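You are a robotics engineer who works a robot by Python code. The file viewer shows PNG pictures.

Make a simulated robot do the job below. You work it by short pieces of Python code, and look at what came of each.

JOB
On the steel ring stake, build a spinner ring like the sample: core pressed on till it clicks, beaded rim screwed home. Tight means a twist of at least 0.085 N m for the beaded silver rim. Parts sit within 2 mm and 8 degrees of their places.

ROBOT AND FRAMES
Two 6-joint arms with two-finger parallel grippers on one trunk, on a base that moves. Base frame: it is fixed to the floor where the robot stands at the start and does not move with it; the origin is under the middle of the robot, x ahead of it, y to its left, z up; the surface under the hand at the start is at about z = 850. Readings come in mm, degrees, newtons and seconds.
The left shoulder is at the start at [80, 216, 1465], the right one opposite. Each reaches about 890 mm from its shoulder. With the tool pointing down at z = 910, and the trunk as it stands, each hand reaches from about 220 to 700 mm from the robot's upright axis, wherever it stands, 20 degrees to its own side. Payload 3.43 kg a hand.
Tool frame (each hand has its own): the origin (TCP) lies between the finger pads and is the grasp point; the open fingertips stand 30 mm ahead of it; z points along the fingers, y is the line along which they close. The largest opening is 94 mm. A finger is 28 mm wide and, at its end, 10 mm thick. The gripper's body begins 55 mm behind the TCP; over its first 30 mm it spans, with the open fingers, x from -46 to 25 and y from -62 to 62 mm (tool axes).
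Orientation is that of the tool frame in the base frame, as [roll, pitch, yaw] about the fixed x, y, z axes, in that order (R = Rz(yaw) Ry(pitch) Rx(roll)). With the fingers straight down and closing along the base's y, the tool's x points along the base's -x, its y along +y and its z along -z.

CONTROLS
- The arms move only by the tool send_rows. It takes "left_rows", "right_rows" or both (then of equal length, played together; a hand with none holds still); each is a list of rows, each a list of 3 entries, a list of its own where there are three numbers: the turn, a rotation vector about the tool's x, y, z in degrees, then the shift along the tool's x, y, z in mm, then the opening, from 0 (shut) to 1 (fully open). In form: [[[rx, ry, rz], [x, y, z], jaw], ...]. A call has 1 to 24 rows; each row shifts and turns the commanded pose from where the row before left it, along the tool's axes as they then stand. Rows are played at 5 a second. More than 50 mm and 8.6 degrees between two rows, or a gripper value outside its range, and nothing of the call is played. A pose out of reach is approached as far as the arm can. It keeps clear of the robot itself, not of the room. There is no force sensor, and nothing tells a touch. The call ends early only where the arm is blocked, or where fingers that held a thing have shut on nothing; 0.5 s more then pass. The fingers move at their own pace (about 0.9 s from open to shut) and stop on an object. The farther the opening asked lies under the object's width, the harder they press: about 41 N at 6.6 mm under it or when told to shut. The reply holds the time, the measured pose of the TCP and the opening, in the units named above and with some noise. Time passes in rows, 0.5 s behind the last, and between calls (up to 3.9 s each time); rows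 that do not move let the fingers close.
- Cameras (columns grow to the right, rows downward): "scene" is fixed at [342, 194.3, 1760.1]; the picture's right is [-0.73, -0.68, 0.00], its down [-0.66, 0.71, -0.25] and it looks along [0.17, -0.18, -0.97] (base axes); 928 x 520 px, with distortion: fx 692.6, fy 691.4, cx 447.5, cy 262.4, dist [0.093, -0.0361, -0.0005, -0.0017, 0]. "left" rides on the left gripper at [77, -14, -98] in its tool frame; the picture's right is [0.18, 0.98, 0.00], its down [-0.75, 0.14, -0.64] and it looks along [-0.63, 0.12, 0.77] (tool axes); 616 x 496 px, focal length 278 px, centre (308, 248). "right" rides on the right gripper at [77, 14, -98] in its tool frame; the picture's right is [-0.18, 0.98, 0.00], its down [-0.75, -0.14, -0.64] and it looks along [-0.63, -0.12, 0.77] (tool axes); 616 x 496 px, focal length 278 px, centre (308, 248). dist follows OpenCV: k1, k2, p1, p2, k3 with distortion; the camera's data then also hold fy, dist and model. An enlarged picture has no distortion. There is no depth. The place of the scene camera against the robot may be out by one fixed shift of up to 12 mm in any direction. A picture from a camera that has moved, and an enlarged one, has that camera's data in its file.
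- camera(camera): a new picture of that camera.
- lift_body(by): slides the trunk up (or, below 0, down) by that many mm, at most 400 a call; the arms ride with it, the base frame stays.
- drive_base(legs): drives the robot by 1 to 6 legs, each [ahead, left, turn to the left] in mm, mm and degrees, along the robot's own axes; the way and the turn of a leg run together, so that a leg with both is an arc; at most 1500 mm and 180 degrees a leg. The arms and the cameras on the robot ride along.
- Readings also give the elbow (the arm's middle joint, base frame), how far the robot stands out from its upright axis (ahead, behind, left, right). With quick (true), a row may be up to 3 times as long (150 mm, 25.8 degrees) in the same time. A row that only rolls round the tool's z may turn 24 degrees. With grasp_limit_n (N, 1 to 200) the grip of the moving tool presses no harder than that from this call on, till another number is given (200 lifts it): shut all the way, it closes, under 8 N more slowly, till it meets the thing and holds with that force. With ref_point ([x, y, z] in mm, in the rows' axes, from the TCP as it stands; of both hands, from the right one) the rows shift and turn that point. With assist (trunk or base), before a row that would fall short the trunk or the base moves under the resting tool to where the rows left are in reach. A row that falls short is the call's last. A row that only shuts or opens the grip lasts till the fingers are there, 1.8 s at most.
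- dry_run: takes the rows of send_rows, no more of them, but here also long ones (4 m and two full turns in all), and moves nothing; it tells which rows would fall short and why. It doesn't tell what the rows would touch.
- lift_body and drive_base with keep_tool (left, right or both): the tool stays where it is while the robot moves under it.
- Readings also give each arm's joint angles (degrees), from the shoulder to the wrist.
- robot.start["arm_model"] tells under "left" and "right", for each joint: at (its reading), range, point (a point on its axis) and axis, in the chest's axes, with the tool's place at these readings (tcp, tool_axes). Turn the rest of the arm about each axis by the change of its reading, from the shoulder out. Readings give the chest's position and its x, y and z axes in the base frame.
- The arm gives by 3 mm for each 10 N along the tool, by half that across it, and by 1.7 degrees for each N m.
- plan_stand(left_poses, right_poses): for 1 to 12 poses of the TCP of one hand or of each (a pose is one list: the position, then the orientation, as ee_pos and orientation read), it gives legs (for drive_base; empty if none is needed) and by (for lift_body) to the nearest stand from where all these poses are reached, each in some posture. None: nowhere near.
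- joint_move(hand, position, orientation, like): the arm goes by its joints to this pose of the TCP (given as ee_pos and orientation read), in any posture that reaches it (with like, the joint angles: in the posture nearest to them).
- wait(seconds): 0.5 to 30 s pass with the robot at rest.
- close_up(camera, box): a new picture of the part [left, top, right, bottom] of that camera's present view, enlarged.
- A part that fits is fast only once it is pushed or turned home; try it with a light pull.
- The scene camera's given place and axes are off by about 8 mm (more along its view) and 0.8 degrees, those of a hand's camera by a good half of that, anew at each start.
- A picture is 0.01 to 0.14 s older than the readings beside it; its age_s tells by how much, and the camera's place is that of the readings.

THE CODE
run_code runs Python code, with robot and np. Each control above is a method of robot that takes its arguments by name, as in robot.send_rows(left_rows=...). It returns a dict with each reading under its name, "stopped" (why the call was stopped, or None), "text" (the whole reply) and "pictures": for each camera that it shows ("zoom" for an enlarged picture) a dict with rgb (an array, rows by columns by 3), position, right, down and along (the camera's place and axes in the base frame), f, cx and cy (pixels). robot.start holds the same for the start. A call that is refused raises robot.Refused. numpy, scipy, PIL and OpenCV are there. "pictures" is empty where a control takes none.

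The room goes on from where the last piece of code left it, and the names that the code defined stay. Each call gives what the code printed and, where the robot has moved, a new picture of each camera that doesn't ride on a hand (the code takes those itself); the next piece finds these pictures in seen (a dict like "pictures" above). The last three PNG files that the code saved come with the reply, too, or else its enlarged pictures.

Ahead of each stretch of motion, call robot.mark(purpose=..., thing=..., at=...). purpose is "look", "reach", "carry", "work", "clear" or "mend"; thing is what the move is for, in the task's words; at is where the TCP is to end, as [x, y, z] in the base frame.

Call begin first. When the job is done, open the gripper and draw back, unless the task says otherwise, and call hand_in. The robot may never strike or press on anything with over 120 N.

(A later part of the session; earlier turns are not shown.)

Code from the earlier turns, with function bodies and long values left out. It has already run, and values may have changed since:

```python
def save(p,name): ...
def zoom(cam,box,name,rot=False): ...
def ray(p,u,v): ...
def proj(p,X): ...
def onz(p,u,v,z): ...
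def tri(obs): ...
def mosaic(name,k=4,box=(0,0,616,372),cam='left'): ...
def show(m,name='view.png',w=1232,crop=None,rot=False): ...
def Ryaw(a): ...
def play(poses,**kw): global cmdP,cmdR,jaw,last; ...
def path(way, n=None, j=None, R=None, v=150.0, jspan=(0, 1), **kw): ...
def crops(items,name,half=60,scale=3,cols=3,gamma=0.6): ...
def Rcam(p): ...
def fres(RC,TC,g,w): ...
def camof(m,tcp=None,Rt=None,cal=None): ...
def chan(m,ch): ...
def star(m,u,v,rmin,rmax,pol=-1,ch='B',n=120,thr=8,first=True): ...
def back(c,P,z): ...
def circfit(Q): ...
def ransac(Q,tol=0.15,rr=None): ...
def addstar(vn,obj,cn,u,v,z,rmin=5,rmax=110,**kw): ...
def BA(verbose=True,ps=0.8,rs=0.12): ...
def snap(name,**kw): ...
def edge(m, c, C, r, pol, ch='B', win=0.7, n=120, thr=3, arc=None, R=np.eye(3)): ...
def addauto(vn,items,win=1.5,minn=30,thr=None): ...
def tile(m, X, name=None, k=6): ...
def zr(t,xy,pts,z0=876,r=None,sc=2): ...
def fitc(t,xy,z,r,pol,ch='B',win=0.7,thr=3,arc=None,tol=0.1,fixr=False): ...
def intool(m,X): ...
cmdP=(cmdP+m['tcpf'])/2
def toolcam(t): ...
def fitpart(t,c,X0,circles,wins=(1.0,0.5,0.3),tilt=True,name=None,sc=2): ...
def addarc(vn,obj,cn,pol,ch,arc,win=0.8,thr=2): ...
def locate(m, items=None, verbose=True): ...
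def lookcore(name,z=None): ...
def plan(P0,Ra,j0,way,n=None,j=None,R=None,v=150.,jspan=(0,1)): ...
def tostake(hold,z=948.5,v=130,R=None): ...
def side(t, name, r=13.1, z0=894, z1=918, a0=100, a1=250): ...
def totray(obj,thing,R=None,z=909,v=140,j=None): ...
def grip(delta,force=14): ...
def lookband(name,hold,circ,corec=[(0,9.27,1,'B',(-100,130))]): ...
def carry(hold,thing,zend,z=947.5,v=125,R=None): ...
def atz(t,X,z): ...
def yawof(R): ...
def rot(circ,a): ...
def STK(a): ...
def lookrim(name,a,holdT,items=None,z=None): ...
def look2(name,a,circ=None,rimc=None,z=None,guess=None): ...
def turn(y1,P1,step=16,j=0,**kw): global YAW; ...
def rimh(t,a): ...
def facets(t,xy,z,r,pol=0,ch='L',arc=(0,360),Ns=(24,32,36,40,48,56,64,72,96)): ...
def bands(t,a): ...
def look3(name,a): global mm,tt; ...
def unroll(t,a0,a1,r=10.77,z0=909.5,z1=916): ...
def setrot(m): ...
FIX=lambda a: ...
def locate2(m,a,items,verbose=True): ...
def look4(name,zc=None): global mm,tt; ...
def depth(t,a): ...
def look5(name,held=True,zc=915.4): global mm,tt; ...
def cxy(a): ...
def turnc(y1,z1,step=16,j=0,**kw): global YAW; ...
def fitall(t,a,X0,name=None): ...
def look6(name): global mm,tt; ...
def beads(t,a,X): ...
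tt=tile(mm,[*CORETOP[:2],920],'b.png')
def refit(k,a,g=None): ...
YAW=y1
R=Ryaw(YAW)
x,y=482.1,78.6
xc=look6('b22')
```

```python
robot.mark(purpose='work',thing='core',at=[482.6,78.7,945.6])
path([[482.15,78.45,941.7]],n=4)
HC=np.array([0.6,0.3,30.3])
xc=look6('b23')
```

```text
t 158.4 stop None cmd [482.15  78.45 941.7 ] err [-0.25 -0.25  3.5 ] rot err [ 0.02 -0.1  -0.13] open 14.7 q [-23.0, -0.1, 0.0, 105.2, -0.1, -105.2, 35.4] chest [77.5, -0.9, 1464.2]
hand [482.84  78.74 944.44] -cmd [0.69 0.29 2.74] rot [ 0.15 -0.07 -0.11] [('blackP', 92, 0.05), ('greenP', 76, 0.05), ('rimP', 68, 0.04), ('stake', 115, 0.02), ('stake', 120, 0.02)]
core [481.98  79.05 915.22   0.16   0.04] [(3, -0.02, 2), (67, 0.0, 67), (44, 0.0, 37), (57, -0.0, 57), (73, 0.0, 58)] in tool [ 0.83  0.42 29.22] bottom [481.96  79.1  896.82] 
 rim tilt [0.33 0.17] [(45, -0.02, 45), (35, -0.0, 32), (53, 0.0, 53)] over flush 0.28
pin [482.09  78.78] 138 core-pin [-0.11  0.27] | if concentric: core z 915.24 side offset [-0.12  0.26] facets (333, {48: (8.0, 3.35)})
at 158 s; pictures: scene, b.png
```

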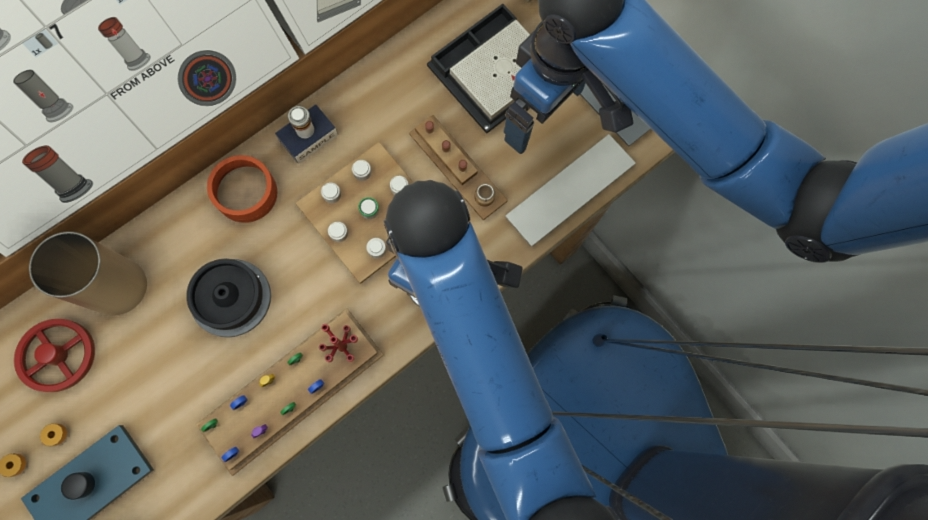

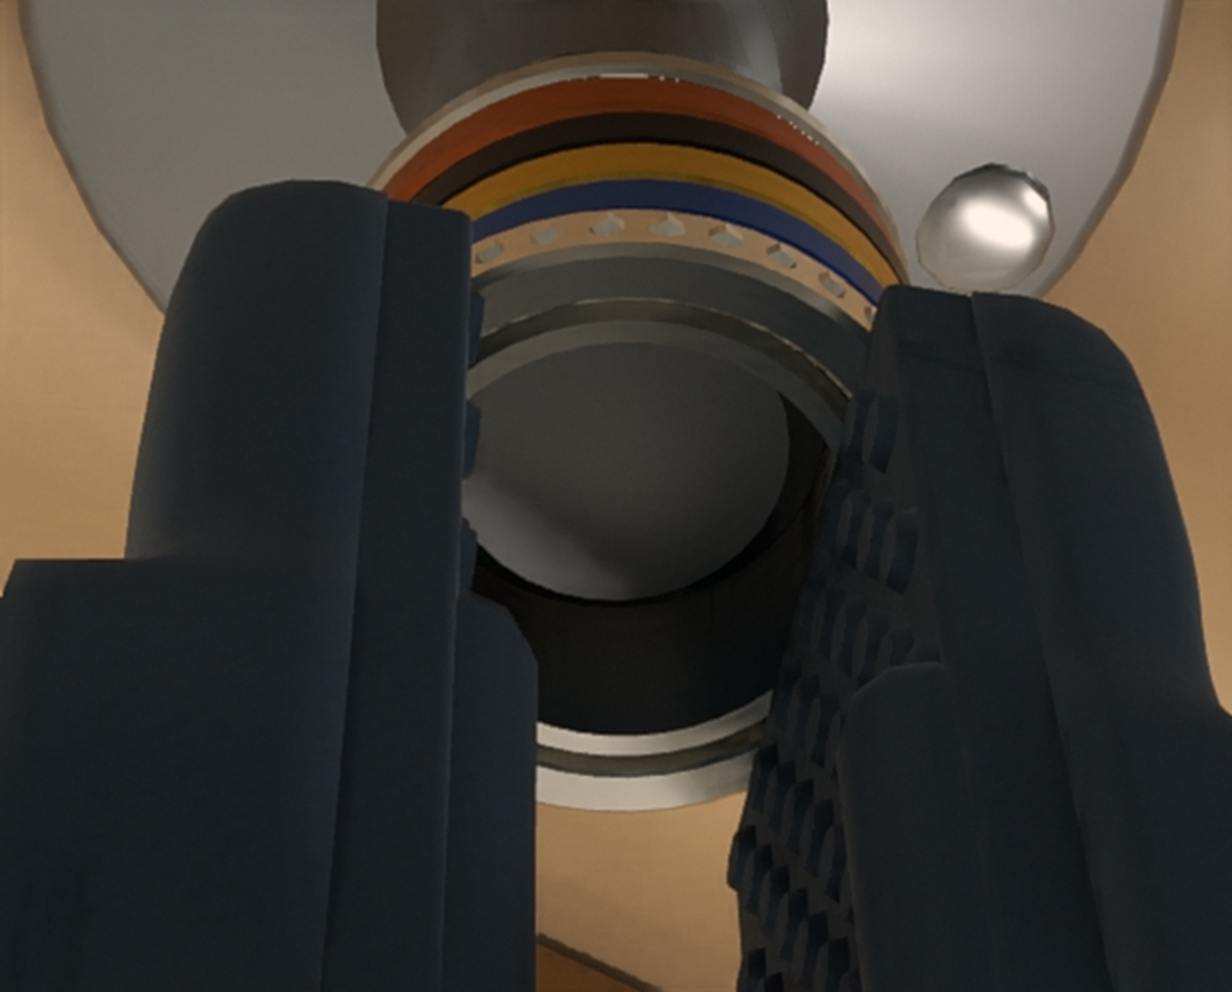

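```python
path([[482.2,78.3,934.6]],n=5)
HC=np.array([0.8,0.4,29.2])
xc=look6('b24')
```

```text
t 159.5 stop None cmd [482.2  78.3 934.6] err [-0.4 -0.2 10.5] rot err [ 0.14 -0.17 -0.03] open 14.7 q [-23.0, 0.1, 0.0, 105.0, -0.2, -104.9, 35.3] chest [76.2, -0.7, 1465.0]
hand [482.77  78.7  944.38] -cmd [0.57 0.4  9.78] rot [ 0.16 -0.25 -0.09] [('blackP', 91, 0.04), ('greenP', 75, 0.06), ('rimP', 69, 0.04), ('stake', 114, 0.02), ('stake', 120, 0.02)]
core [482.    79.02 915.24   0.19   0.06] [(2, -0.0, 2), (66, 0.0, 66), (42, 0.0, 40), (80, 0.0, 80), (72, -0.0, 64)] in tool [ 0.83  0.42 29.14] bottom [481.98  79.08 896.84] 
 rim tilt [0.28 0.06] [(43, -0.02, 43), (31, 0.0, 30), (53, 0.02, 52)] over flush 0.24
pin [482.13  78.8 ] 145 core-pin [-0.13  0.22] | if concentric: core z 915.2 side offset [-0.11  0.23] facets (341, {48: (9.0, 3.26)})
at 160 s; pictures: scene, b.png
```

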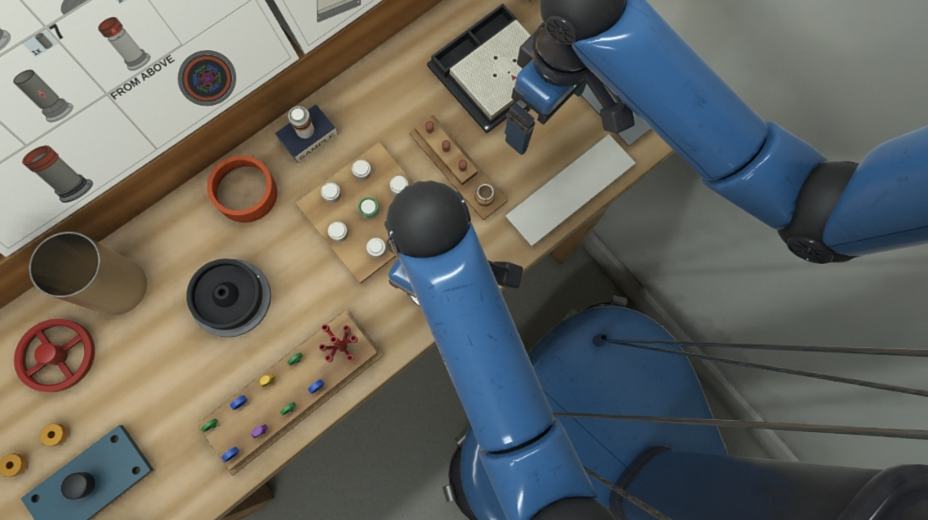

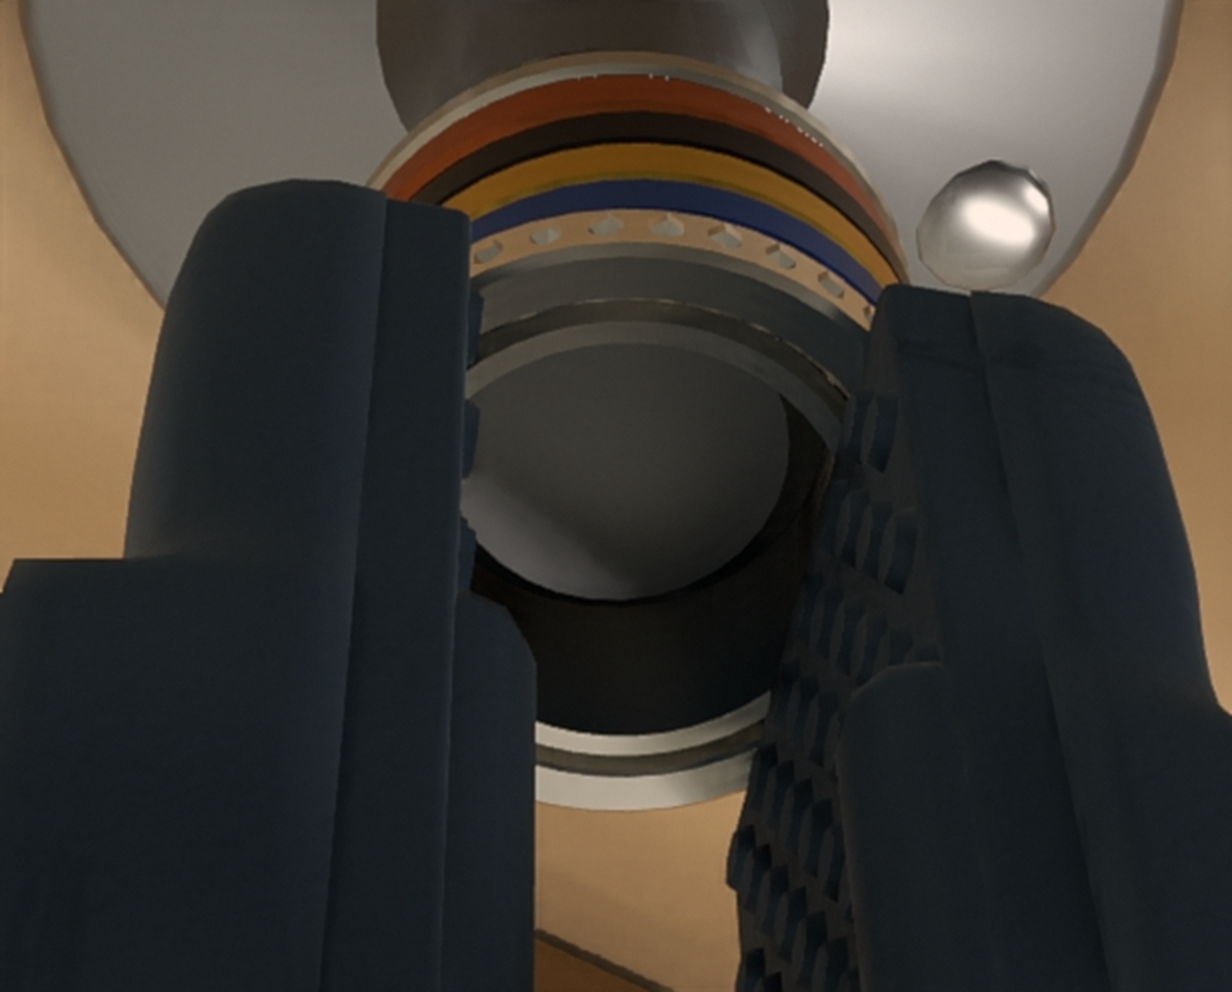

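```python
R=Ryaw(YAW)
play([(np.array(p),R,0.16) for p in([482.22,78.3,936.2],[482.26,78.25,939],[482.32,78.15,940.6],[482.4,78.0,940.8],[482.47,77.88,940.8])])
xc=look6('b25')
```

```text
t 160.6 stop None cmd [482.47  77.88 940.8 ] err [-0.57  0.22  4.3 ] rot err [ 0.14 -0.17 -0.03] open 14.7 q [-23.1, 0.0, 0.0, 105.3, -0.2, -105.2, 35.4] chest [76.4, 0.5, 1465.4]
hand [482.84  78.63 944.42] -cmd [0.37 0.75 3.62] rot [ 0.2  -0.12 -0.11] [('blackP', 92, 0.04), ('greenP', 76, 0.05), ('rimP', 68, 0.04), ('stake', 114, 0.02), ('stake', 120, 0.02)]
core [481.99  78.96 915.22   0.23   0.04] [(3, 0.0, 2), (67, 0.0, 67), (45, -0.0, 37), (60, -0.0, 60), (74, 0.0, 66)] in tool [ 0.84  0.42 29.2 ] bottom [481.98  79.03 896.82] 
 rim tilt [0.4  0.29] [(42, -0.01, 42), (35, 0.0, 33), (53, 0.01, 52)] over flush 0.28
pin [482.09  78.78] 147 core-pin [-0.1   0.18] | if concentric: core z 915.21 side offset [-0.09  0.19] facets (348, {48: (9.9, 3.36)})
at 161 s; pictures: scene, b.png
```

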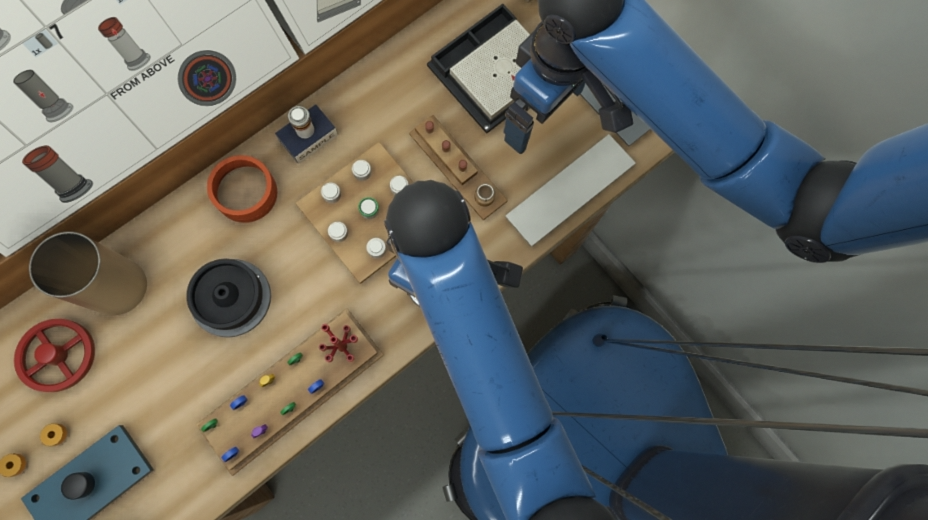

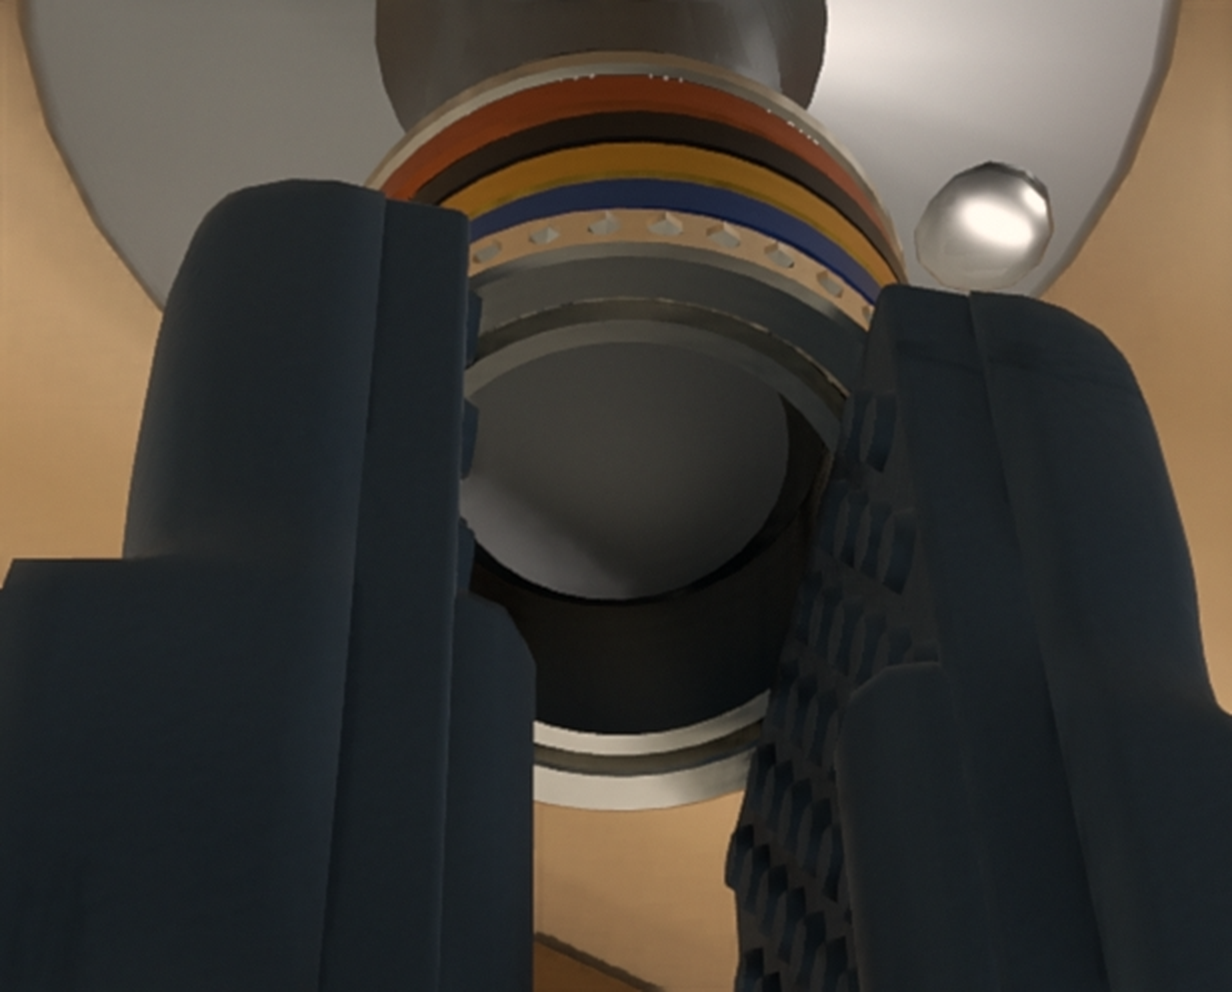

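```python
play([(np.array(p),R,0.16) for p in([482.53,77.76,940.8],[482.59,77.64,940.8])])
xc=look6('b26')
```

```text
t 161.1 stop None cmd [482.59  77.64 940.8 ] err [-0.59  0.46  4.4 ] rot err [ 0.14 -0.17 -0.03] open 14.7 q [-23.1, 0.0, 0.0, 105.3, -0.1, -105.3, 35.4] chest [76.6, 0.3, 1465.4]
hand [482.91  78.68 944.41] -cmd [0.32 1.04 3.61] rot [ 0.13 -0.04 -0.12] [('blackP', 96, 0.05), ('greenP', 75, 0.05), ('rimP', 67, 0.03), ('stake', 114, 0.02), ('stake', 120, 0.02)]
core [482.02  78.98 915.18   0.16   0.04] [(4, -0.05, 2), (67, 0.0, 67), (45, -0.0, 38), (69, 0.0, 69), (71, 0.0, 58)] in tool [ 0.83  0.43 29.22] bottom [482.01  79.04 896.78] 
 rim tilt [0.16 0.2 ] [(41, -0.02, 41), (35, -0.0, 34), (53, 0.0, 53)] over flush 0.28
pin [482.1   78.79] 150 core-pin [-0.07  0.19] | if concentric: core z 915.21 side offset [-0.09  0.18] facets (344, {48: (7.0, 3.28)})
at 161 s; pictures: scene, b.png
```

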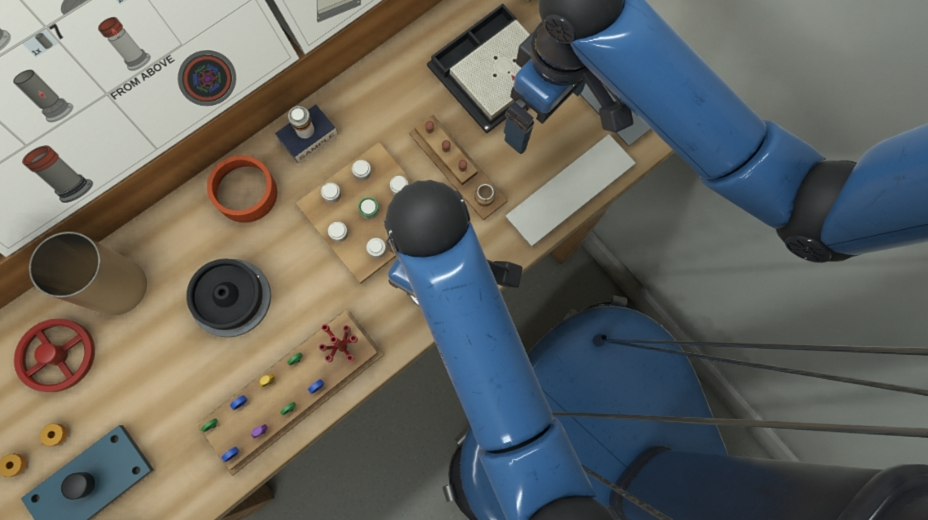

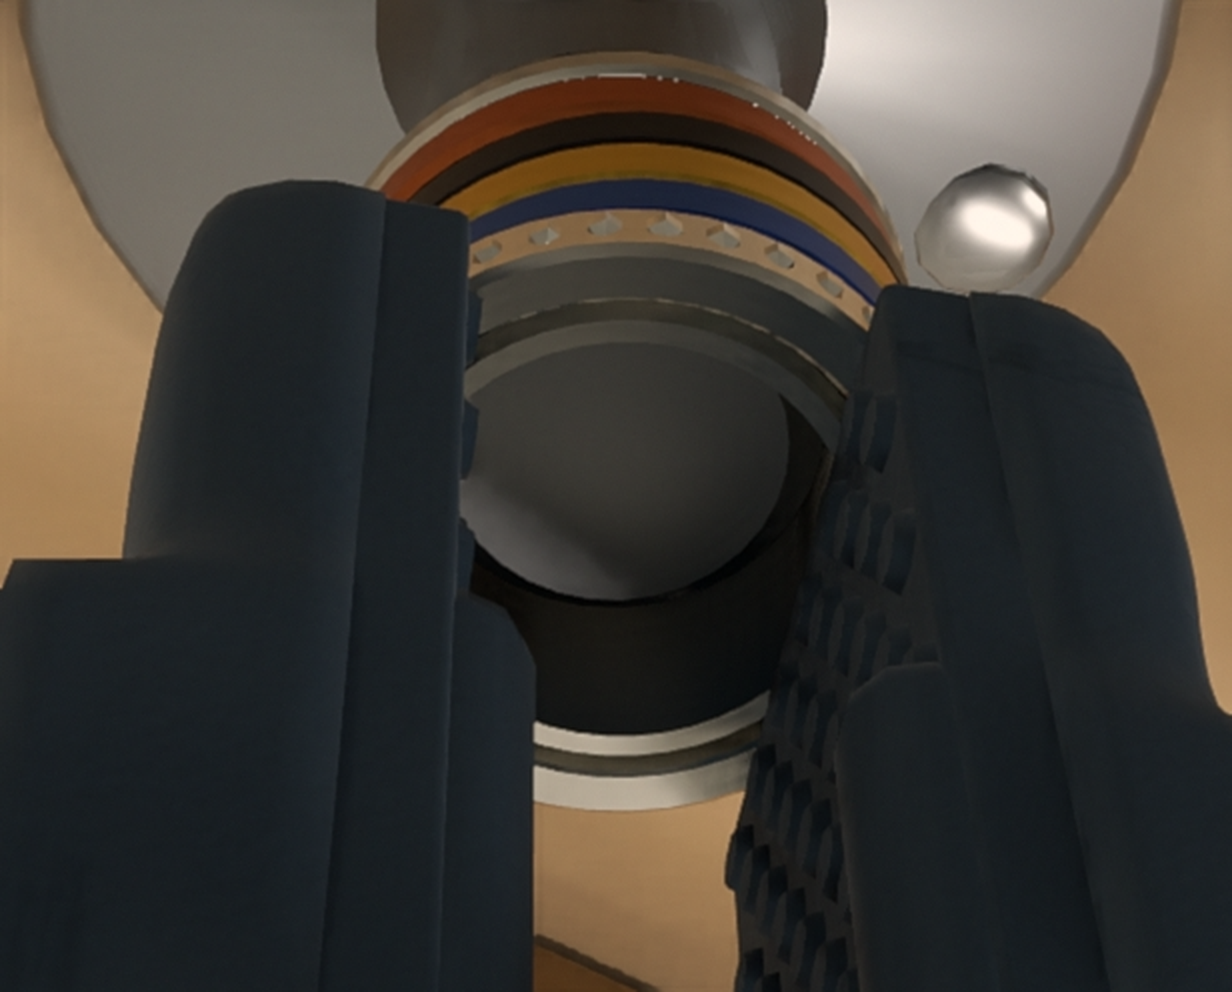

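```python
play([(np.array(p),R,0.16) for p in([482.6,77.6,941.25],[482.62,77.56,941.7])])
xc=look6('b27')
```

```text
t 161.6 stop None cmd [482.62  77.56 941.7 ] err [-0.62  0.54  3.5 ] rot err [ 0.14 -0.17 -0.03] open 14.7 q [-23.0, 0.0, 0.0, 105.3, -0.1, -105.2, 35.4] chest [76.5, 0.2, 1465.5]
hand [482.9   78.64 944.44] -cmd [0.28 1.08 2.74] rot [ 0.15 -0.06 -0.11] [('blackP', 92, 0.05), ('greenP', 77, 0.06), ('rimP', 67, 0.04), ('stake', 114, 0.02), ('stake', 120, 0.02)]
core [482.02  78.96 915.2    0.17   0.04] [(3, -0.08, 2), (67, 0.0, 67), (44, -0.0, 37), (71, -0.0, 71), (73, 0.0, 60)] in tool [ 0.83  0.43 29.24] bottom [482.01  79.02 896.8 ] 
 rim tilt [0.29 0.35] [(43, -0.01, 43), (34, 0.0, 32), (52, 0.01, 52)] over flush 0.29
pin [482.1   78.78] 150 core-pin [-0.08  0.18] | if concentric: core z 915.22 side offset [-0.09  0.18] facets (347, {48: (7.4, 3.18)})
at 162 s; pictures: scene, b.png
```

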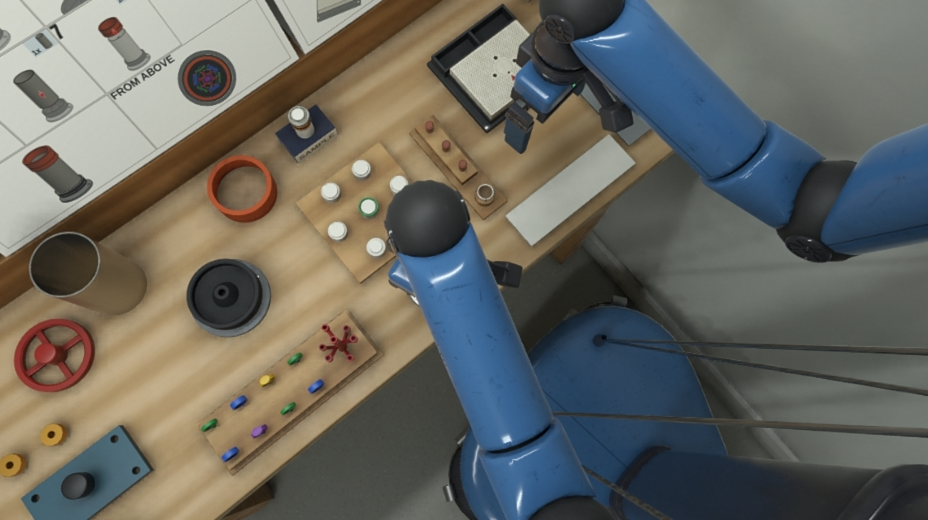

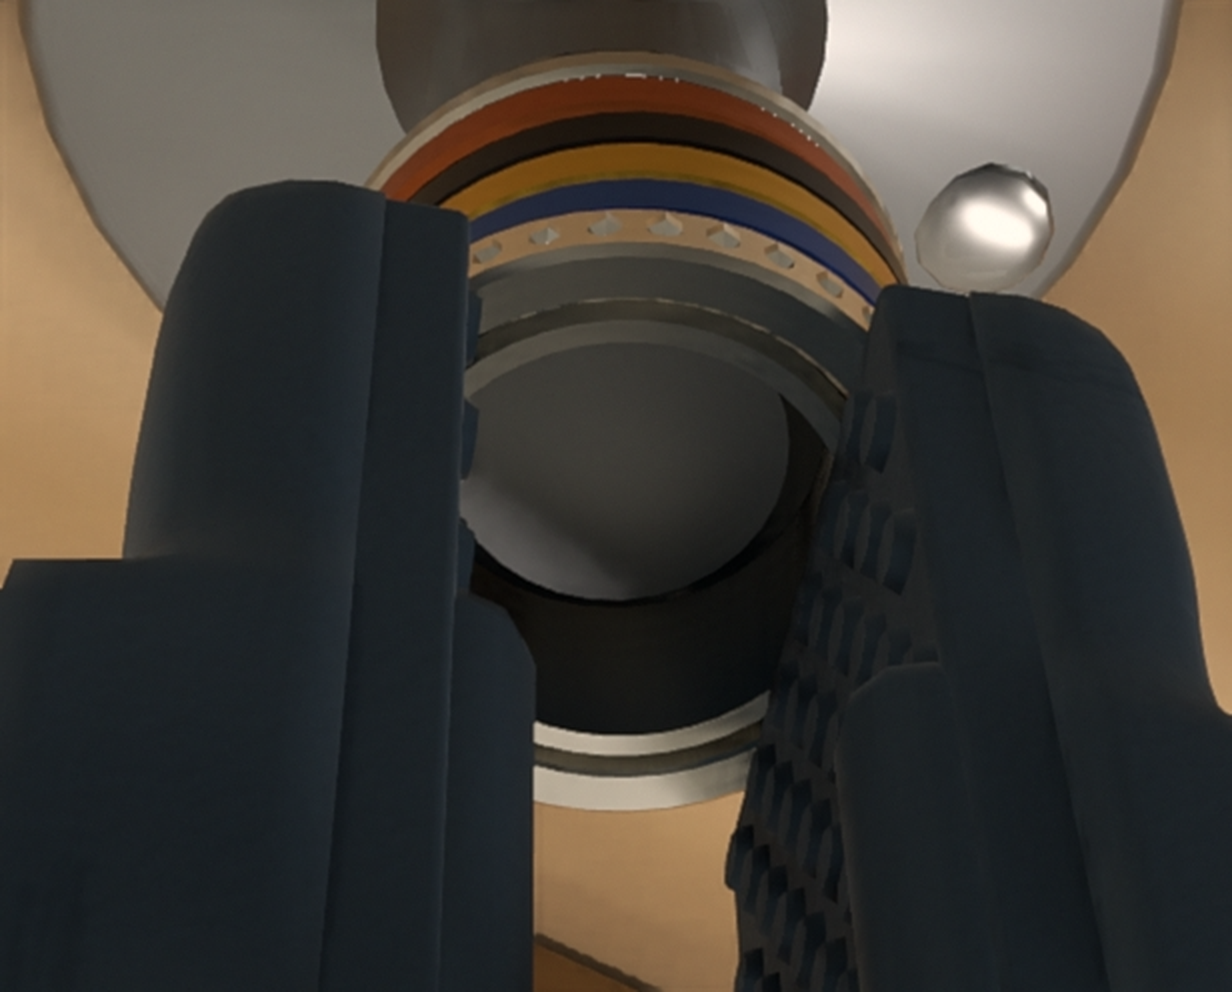

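```python
robot.mark(purpose='work',thing='core',at=[482.7,78.8,946.5])
play([(np.array(p),R,0.16) for p in([482.4,78.0,941.8],[482.25,78.25,942.6],[482.2,78.3,943.6],[482.2,78.3,944.8],[482.2,78.4,945.6])]+[(np.array([482.2,78.4,945.6]),R,0.33)])
HC=None
xc=look6('b28')
beads(tt,YAW,xc[:3]+[0,0,0.05])
```

```text
t 163.3 stop None cmd [482.2  78.4 945.6] err [-0.3  0.1  1.5] rot err [ 0.12 -0.08 -0.03] open 30.3 q [-23.0, 0.0, 0.0, 105.7, -0.1, -105.7, 35.3] chest [78.5, 0.8, 1465.3]
hand [483.02  79.07 946.52] -cmd [0.82 0.67 0.92] rot [ 0.13  0.02 -0.11] [('blackP', 92, 0.05), ('orangeP', 26, 0.06), ('yellowP', 76, 0.06), ('rimP', 48, 0.04), ('coreP', 43, 0.03), ('stake', 95, 0.02), ('stake', 120, 0.02)]
core [482.02  78.98 915.22   0.08   0.02] [(80, 0.0, 80), (80, 0.0, 80), (80, -0.0, 80), (79, 0.0, 79), (73, -0.0, 64)] in tool [ 1.    0.04 31.3 ] bottom [482.01  79.   896.82] 
 rim tilt [ 0.1  -0.07] [(70, -0.02, 70), (71, 0.0, 71), (77, 0.02, 77)] over flush 0.29
pin [482.08  78.78] 180 core-pin [-0.06  0.2 ] | if concentric: core z 915.28 side offset [-0.09  0.19] facets (1093, {48: (7.3, 3.83)})
beads world 6.33 tool 4.08
at 163 s; pictures: scene, b.png
```

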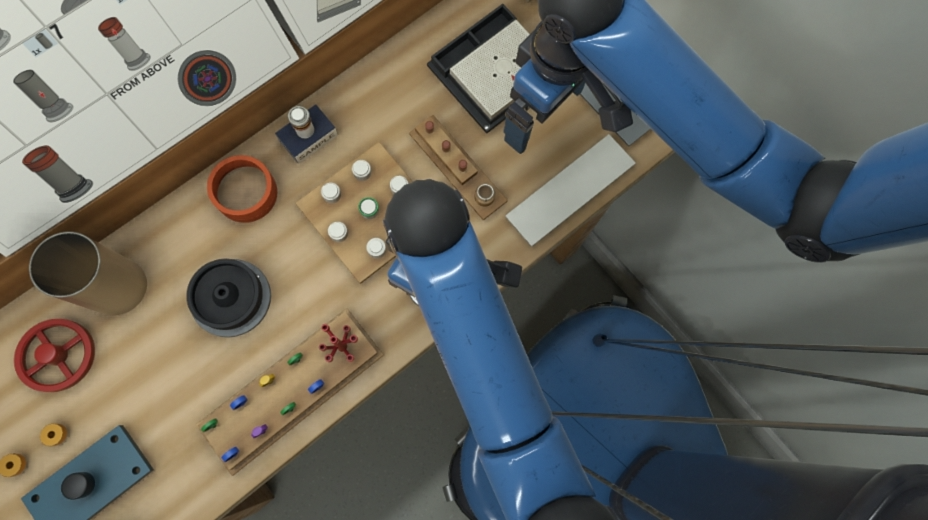

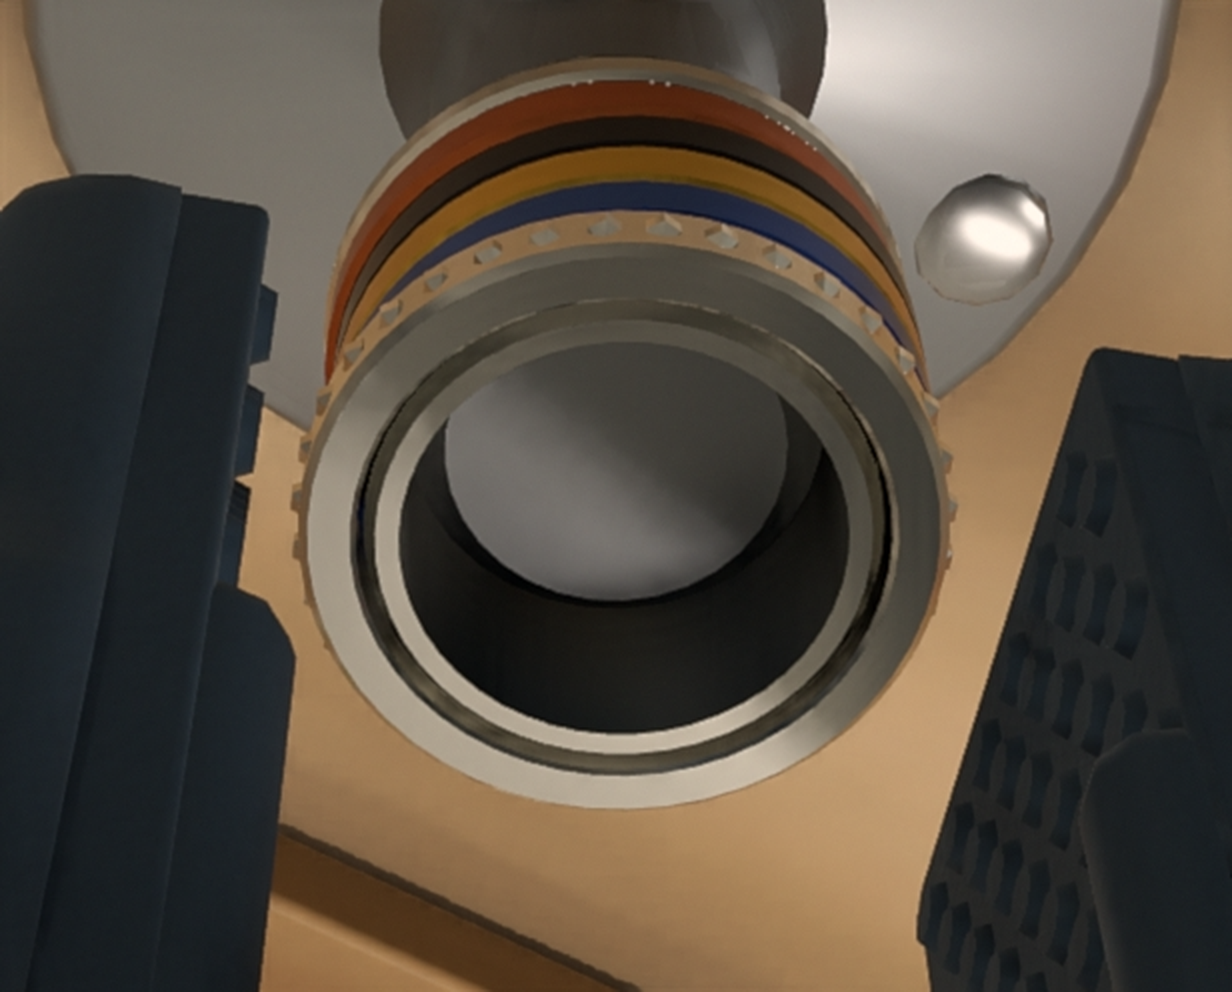

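```python
robot.mark(purpose='reach',thing='beaded rim',at=[482.5,79.2,940.8])
path([[481.95,78.8,939.9]],n=3)
xc=look6('b29')
```

```text
t 164.3 stop None cmd [481.95  78.8  939.9 ] err [-0.15  0.2   0.5 ] rot err [ 0.22 -0.05 -0.03] open 30.3 q [-23.1, -0.3, 0.0, 104.8, -0.1, -104.5, 35.4] chest [78.4, 0.8, 1465.3]
hand [481.79  79.26 939.69] -cmd [-0.16  0.46 -0.21] rot [ 0.15  0.08 -0.12] [('blackP', 99, 0.06), ('yellowP', 55, 0.08), ('rimP', 45, 0.05), ('coreP', 44, 0.03), ('stake', 86, 0.02), ('stake', 120, 0.02)]
core [482.03  78.97 915.27   0.11   0.06] [(80, -0.0, 80), (80, -0.0, 80), (80, -0.0, 80), (75, 0.0, 74), (76, -0.0, 65)] in tool [-0.19 -0.4  24.42] bottom [482.01  79.01 896.87] 
 rim tilt [0.08 0.06] [(65, -0.0, 65), (71, 0.0, 71), (79, -0.0, 79)] over flush 0.28
pin [482.1   78.79] 180 core-pin [-0.07  0.19] | if concentric: core z 915.29 side offset [-0.08  0.18] facets (1218, {48: (7.7, 3.75)})
at 164 s; pictures: scene, b.png
```

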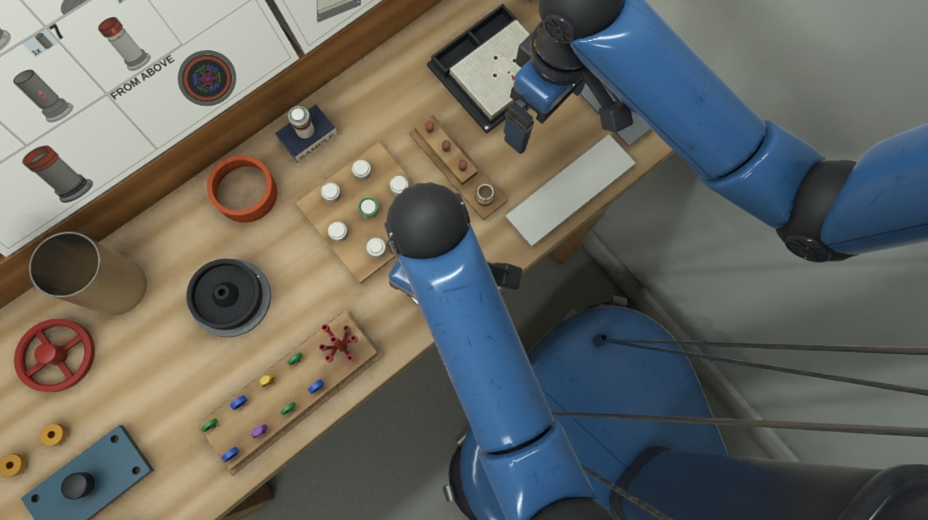

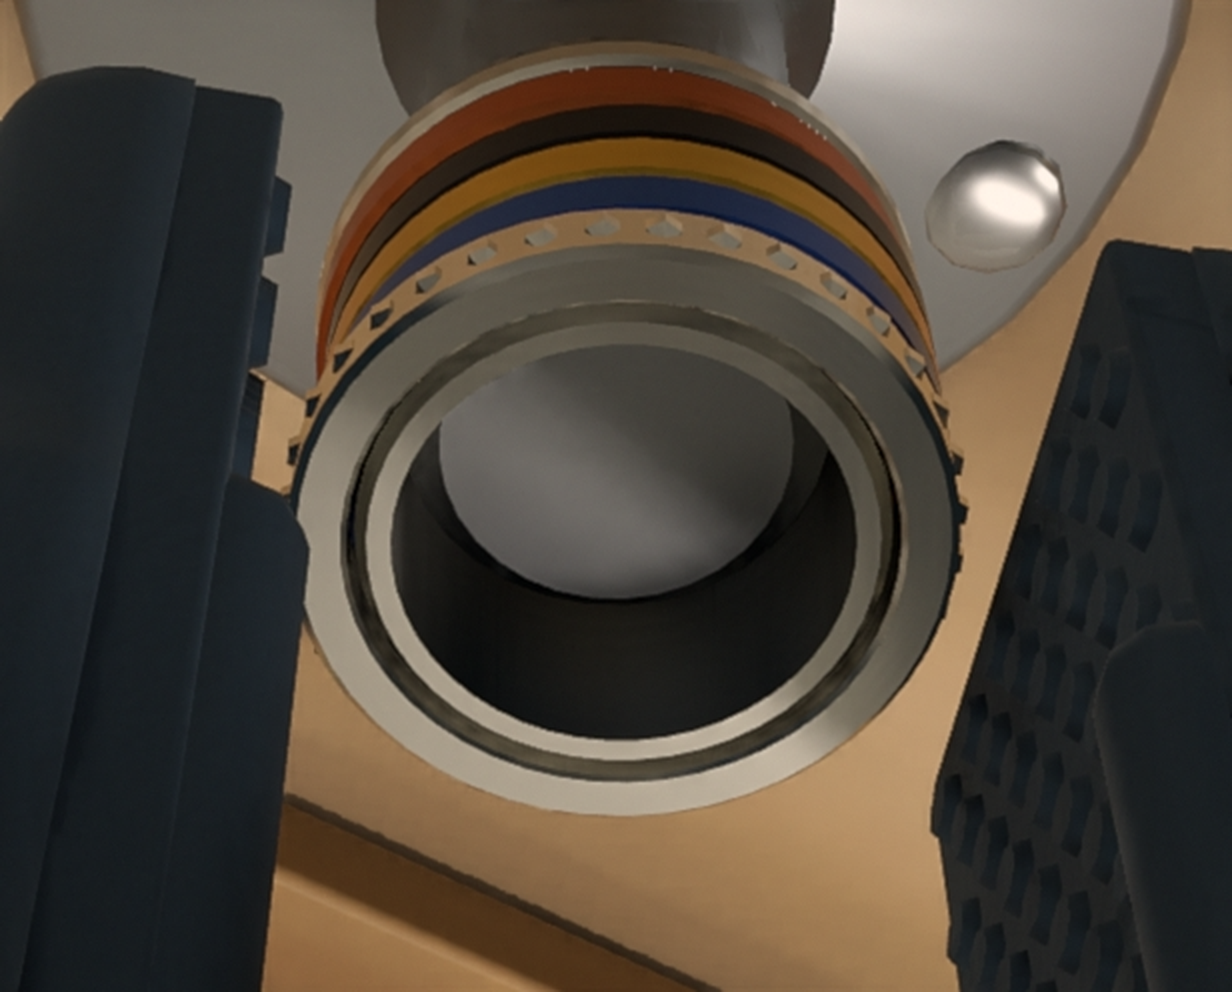

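```python
P=np.array([482.15,78.7,940.6])
play([(P,R,0.33),(P,R,0)],grasp_limit_n=4)
xc=look6('b30')
robot.mark(purpose='work',thing='core',at=[482.3,79.1,941.5])
HC=intool(tt,xc[:3])
path([P+[0,0,0.8]],n=2)
xc=look6('b31')
```

```text
t 165.7 stop None cmd [482.15  78.7  940.6 ] err [-0.55  0.5   0.9 ] rot err [ 0.17  0.14 -0.13] open 26.1 q [-23.0, -0.3, 0.0, 104.9, -0.1, -104.7, 35.3] chest [78.2, 0.8, 1465.3]
hand [481.98  79.29 940.79] -cmd [-0.17  0.59  0.19] rot [ 0.11  0.12 -0.12] [('blackP', 95, 0.04), ('yellowP', 27, 0.08), ('rimP', 53, 0.04), ('coreP', 27, 0.04), ('stake', 98, 0.02), ('stake', 120, 0.02)]
core [482.04  79.17 915.24   0.1    0.07] [(80, 0.0, 80), (80, 0.0, 80), (80, -0.0, 80), (76, 0.0, 76), (74, -0.0, 65)] in tool [-0.07 -0.18 25.55] bottom [482.02  79.21 896.84] 
 rim tilt [0.08 0.12] [(67, -0.0, 67), (71, 0.0, 71), (77, 0.01, 76)] over flush 0.28
pin [482.1   78.81] 180 core-pin [-0.06  0.36] | if concentric: core z 915.4 side offset [-0.15  0.32] facets (1116, {48: (7.6, 3.91)})
t 166.4 stop None cmd [482.15  78.7  941.4 ] err [-1.05  0.8   1.3 ] rot err [ 0.2   0.04 -0.13] open 26.6 q [-23.0, -0.2, 0.0, 105.1, -0.1, -105.0, 35.3] chest [78.3, 0.8, 1465.2]
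hand [482.18  79.25 942.36] -cmd [0.03 0.55 0.96] rot [ 0.13  0.08 -0.12] [('blackP', 97, 0.05), ('yellowP', 39, 0.09), ('rimP', 58, 0.04), ('coreP', 28, 0.03), ('stake', 99, 0.02), ('stake', 120, 0.02)]
core [482.26  79.15 916.79   0.1    0.03] [(80, -0.0, 80), (80, 0.0, 80), (80, -0.0, 80), (72, 0.0, 72), (73, -0.0, 59)] in tool [-0.08 -0.18 25.57] bottom [482.25  79.18 898.39] 
 rim tilt [0.07 0.01] [(65, -0.0, 65), (68, -0.0, 68), (77, 0.0, 77)] over flush 0.28
pin [482.09  78.79] 173 core-pin [0.17 0.36] | if concentric: core z 917.28 side offset [-0.11  0.23] facets (1135, {48: (6.6, 3.69)})
at 166 s; pictures: scene, b.png
```

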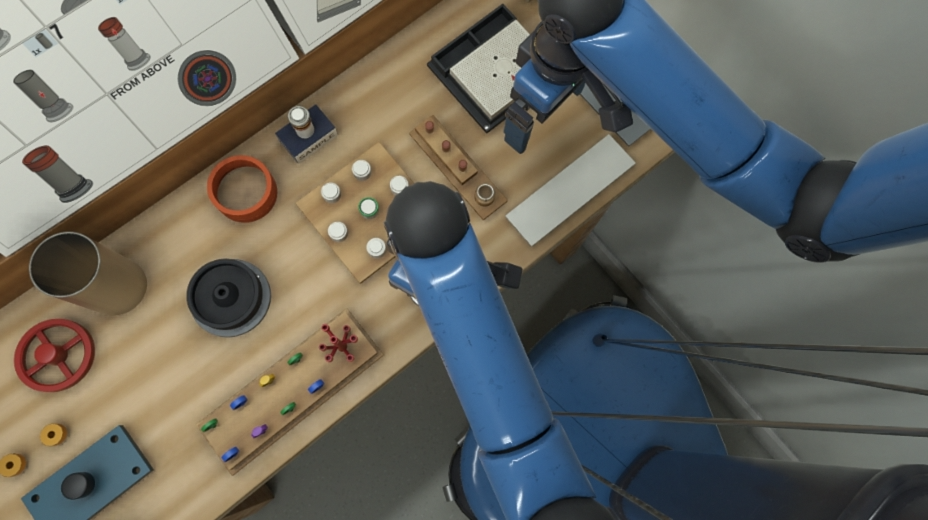

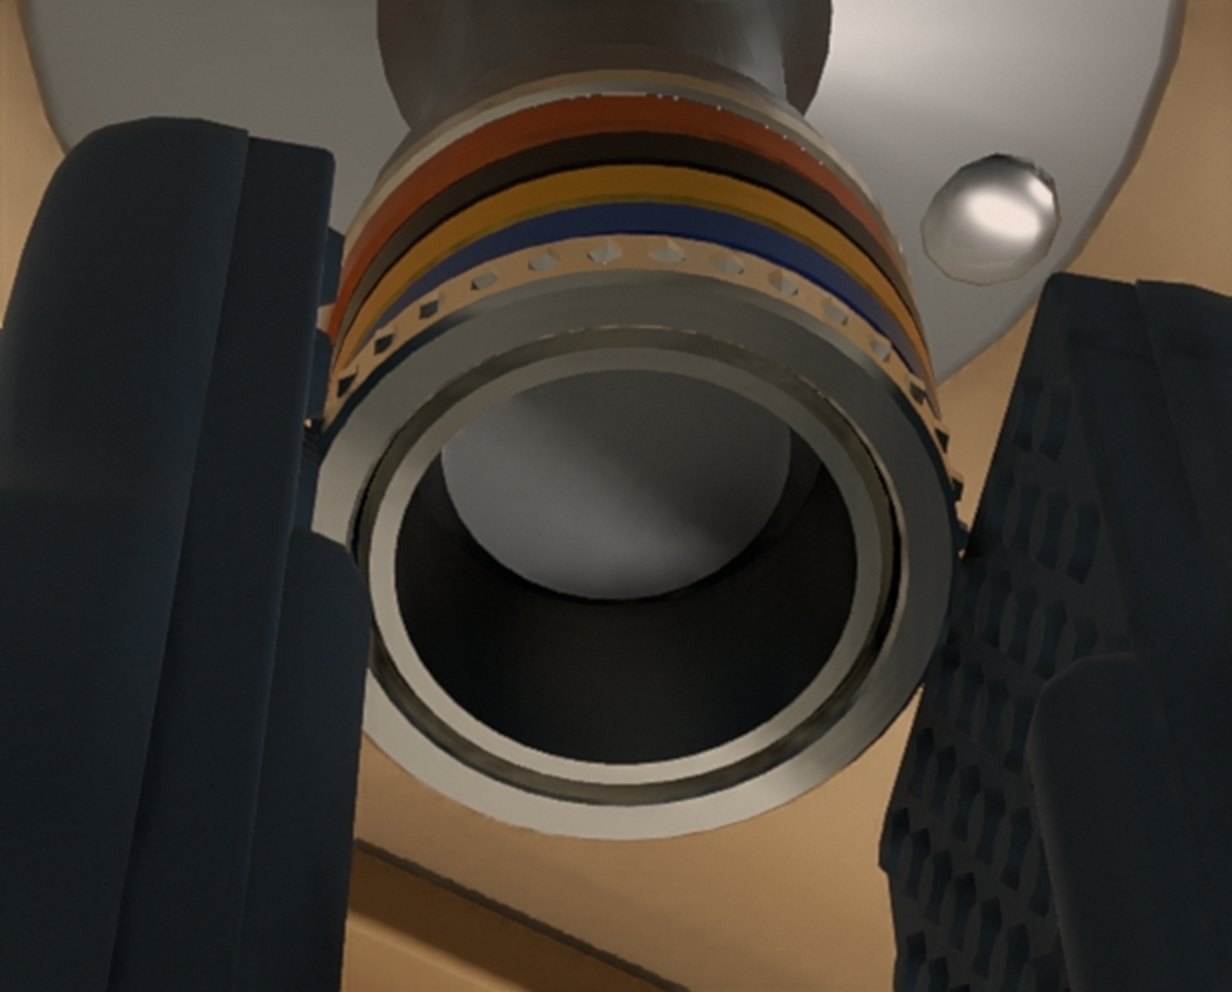

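```python
robot.mark(purpose='mend',thing='core',at=[482,78.9,943.5])
xy0=cmdP[:2].copy();xy1=np.array([481.7,78.43])
zs=[943,948,955,959.5,960,959,954,948,944.3,942.9]
e=[0,0.2,0.55,0.85,1,1,1,1,1,1]
play([(np.r_[xy0+(xy1-xy0)*u,z],R,0) for u,z in zip(e,zs)],grasp_limit_n=16)
xc=look6('b32')
beads(tt,YAW,xc[:3]+[0,0,0.05])
```

```text
t 168.6 stop None cmd [481.7   78.43 942.9 ] err [0.2  2.17 0.9 ] rot err [ 0.1   0.02 -0.13] open 26.3 q [-23.0, -0.3, 0.0, 105.4, -0.1, -105.3, 35.3] chest [78.5, 0.7, 1465.3]
hand [481.92  79.51 943.89] -cmd [0.22 1.08 0.99] rot [ 0.11  0.08 -0.12] [('blackP', 95, 0.05), ('yellowP', 42, 0.1), ('rimP', 55, 0.04), ('coreP', 27, 0.03), ('stake', 103, 0.02), ('stake', 120, 0.02)]
core [482.    79.39 918.33   0.08   0.06] [(80, 0.0, 80), (80, 0.0, 80), (80, -0.0, 80), (76, -0.0, 76), (72, -0.0, 58)] in tool [-0.07 -0.19 25.55] bottom [481.98  79.41 899.93] 
 rim tilt [0.06 0.05] [(67, -0.0, 67), (70, 0.0, 70), (77, 0.0, 76)] over flush 0.28
pin [482.06  78.77] 166 core-pin [-0.07  0.61] | if concentric: core z 918.64 side offset [-0.24  0.53] facets (1301, {48: (7.3, 3.76)})
beads world 6.4 tool 4.15
at 169 s; pictures: scene, b.png
```

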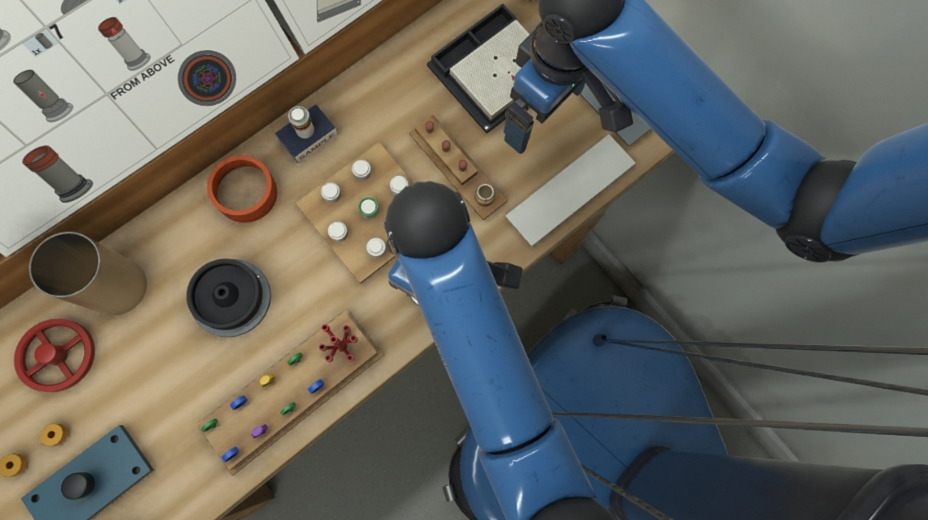

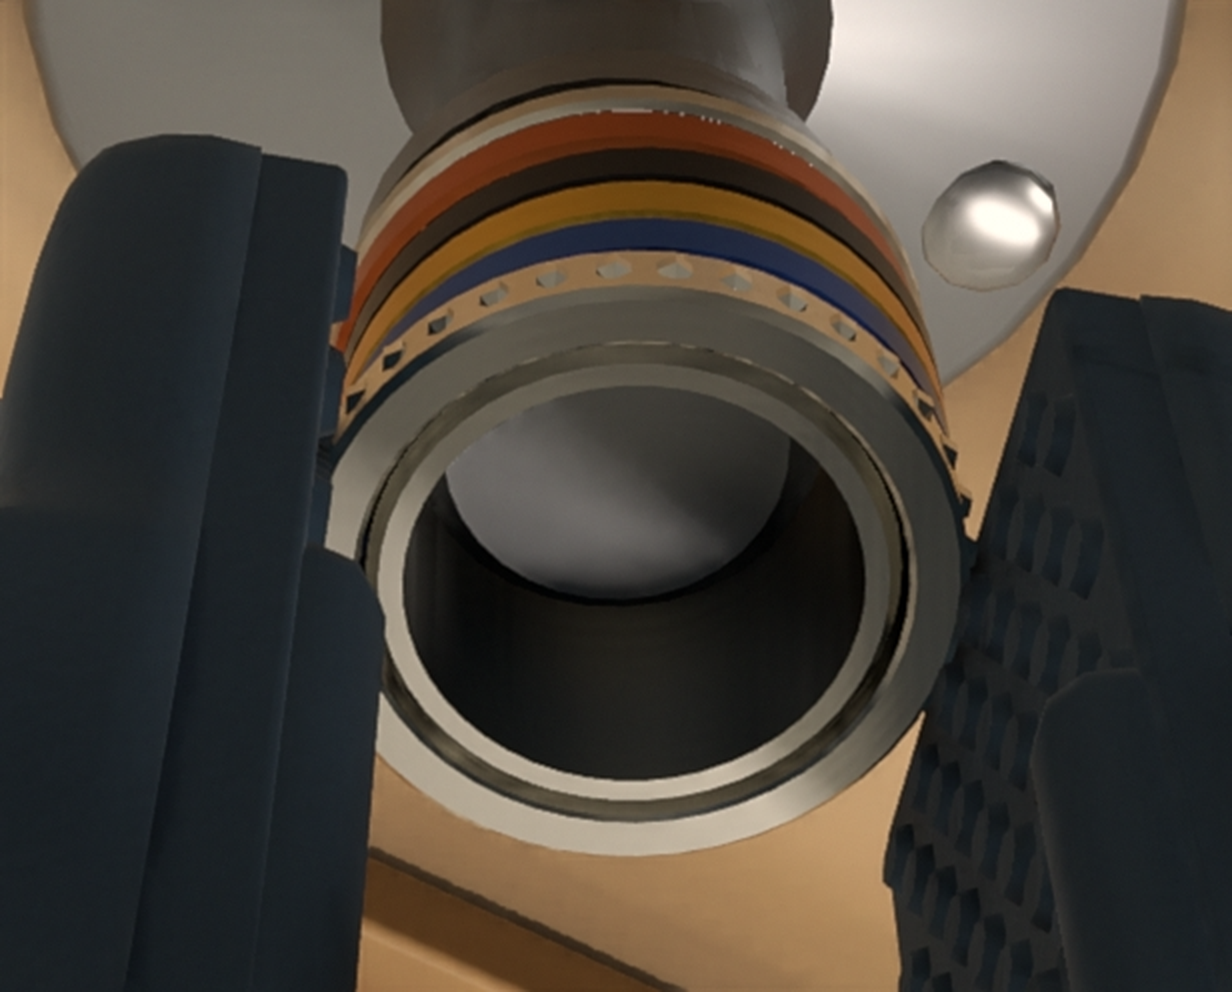

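```python
robot.mark(purpose='work',thing='core',at=[482,78.9,940.8])
path([[481.72,78.02,942.5]],n=3)
xc=look6('b33')
```

```text
t 169.3 stop None cmd [481.72  78.02 942.5 ] err [-0.12  0.68  1.2 ] rot err [ 0.17  0.14 -0.13] open 26.3 q [-23.0, -0.2, 0.0, 105.2, -0.1, -105.1, 35.3] chest [78.4, 0.7, 1465.3]
hand [482.22  79.42 942.68] -cmd [0.5  1.4  0.18] rot [ 0.12  0.11 -0.12] [('blackP', 95, 0.05), ('yellowP', 32, 0.05), ('rimP', 57, 0.04), ('coreP', 26, 0.03), ('stake', 100, 0.02), ('stake', 120, 0.02)]
core [482.29  79.31 917.1    0.1    0.09] [(80, -0.0, 80), (80, -0.0, 80), (80, -0.0, 80), (74, 0.0, 74), (73, -0.0, 58)] in tool [-0.08 -0.19 25.58] bottom [482.26  79.34 898.7 ] 
 rim tilt [0.05 0.12] [(67, -0.01, 67), (70, 0.0, 70), (78, 0.01, 76)] over flush 0.29
pin [482.08  78.78] 170 core-pin [0.21 0.53] | if concentric: core z 917.76 side offset [-0.17  0.36] facets (1249, {48: (7.2, 3.81)})
at 169 s; pictures: scene, b.png
```

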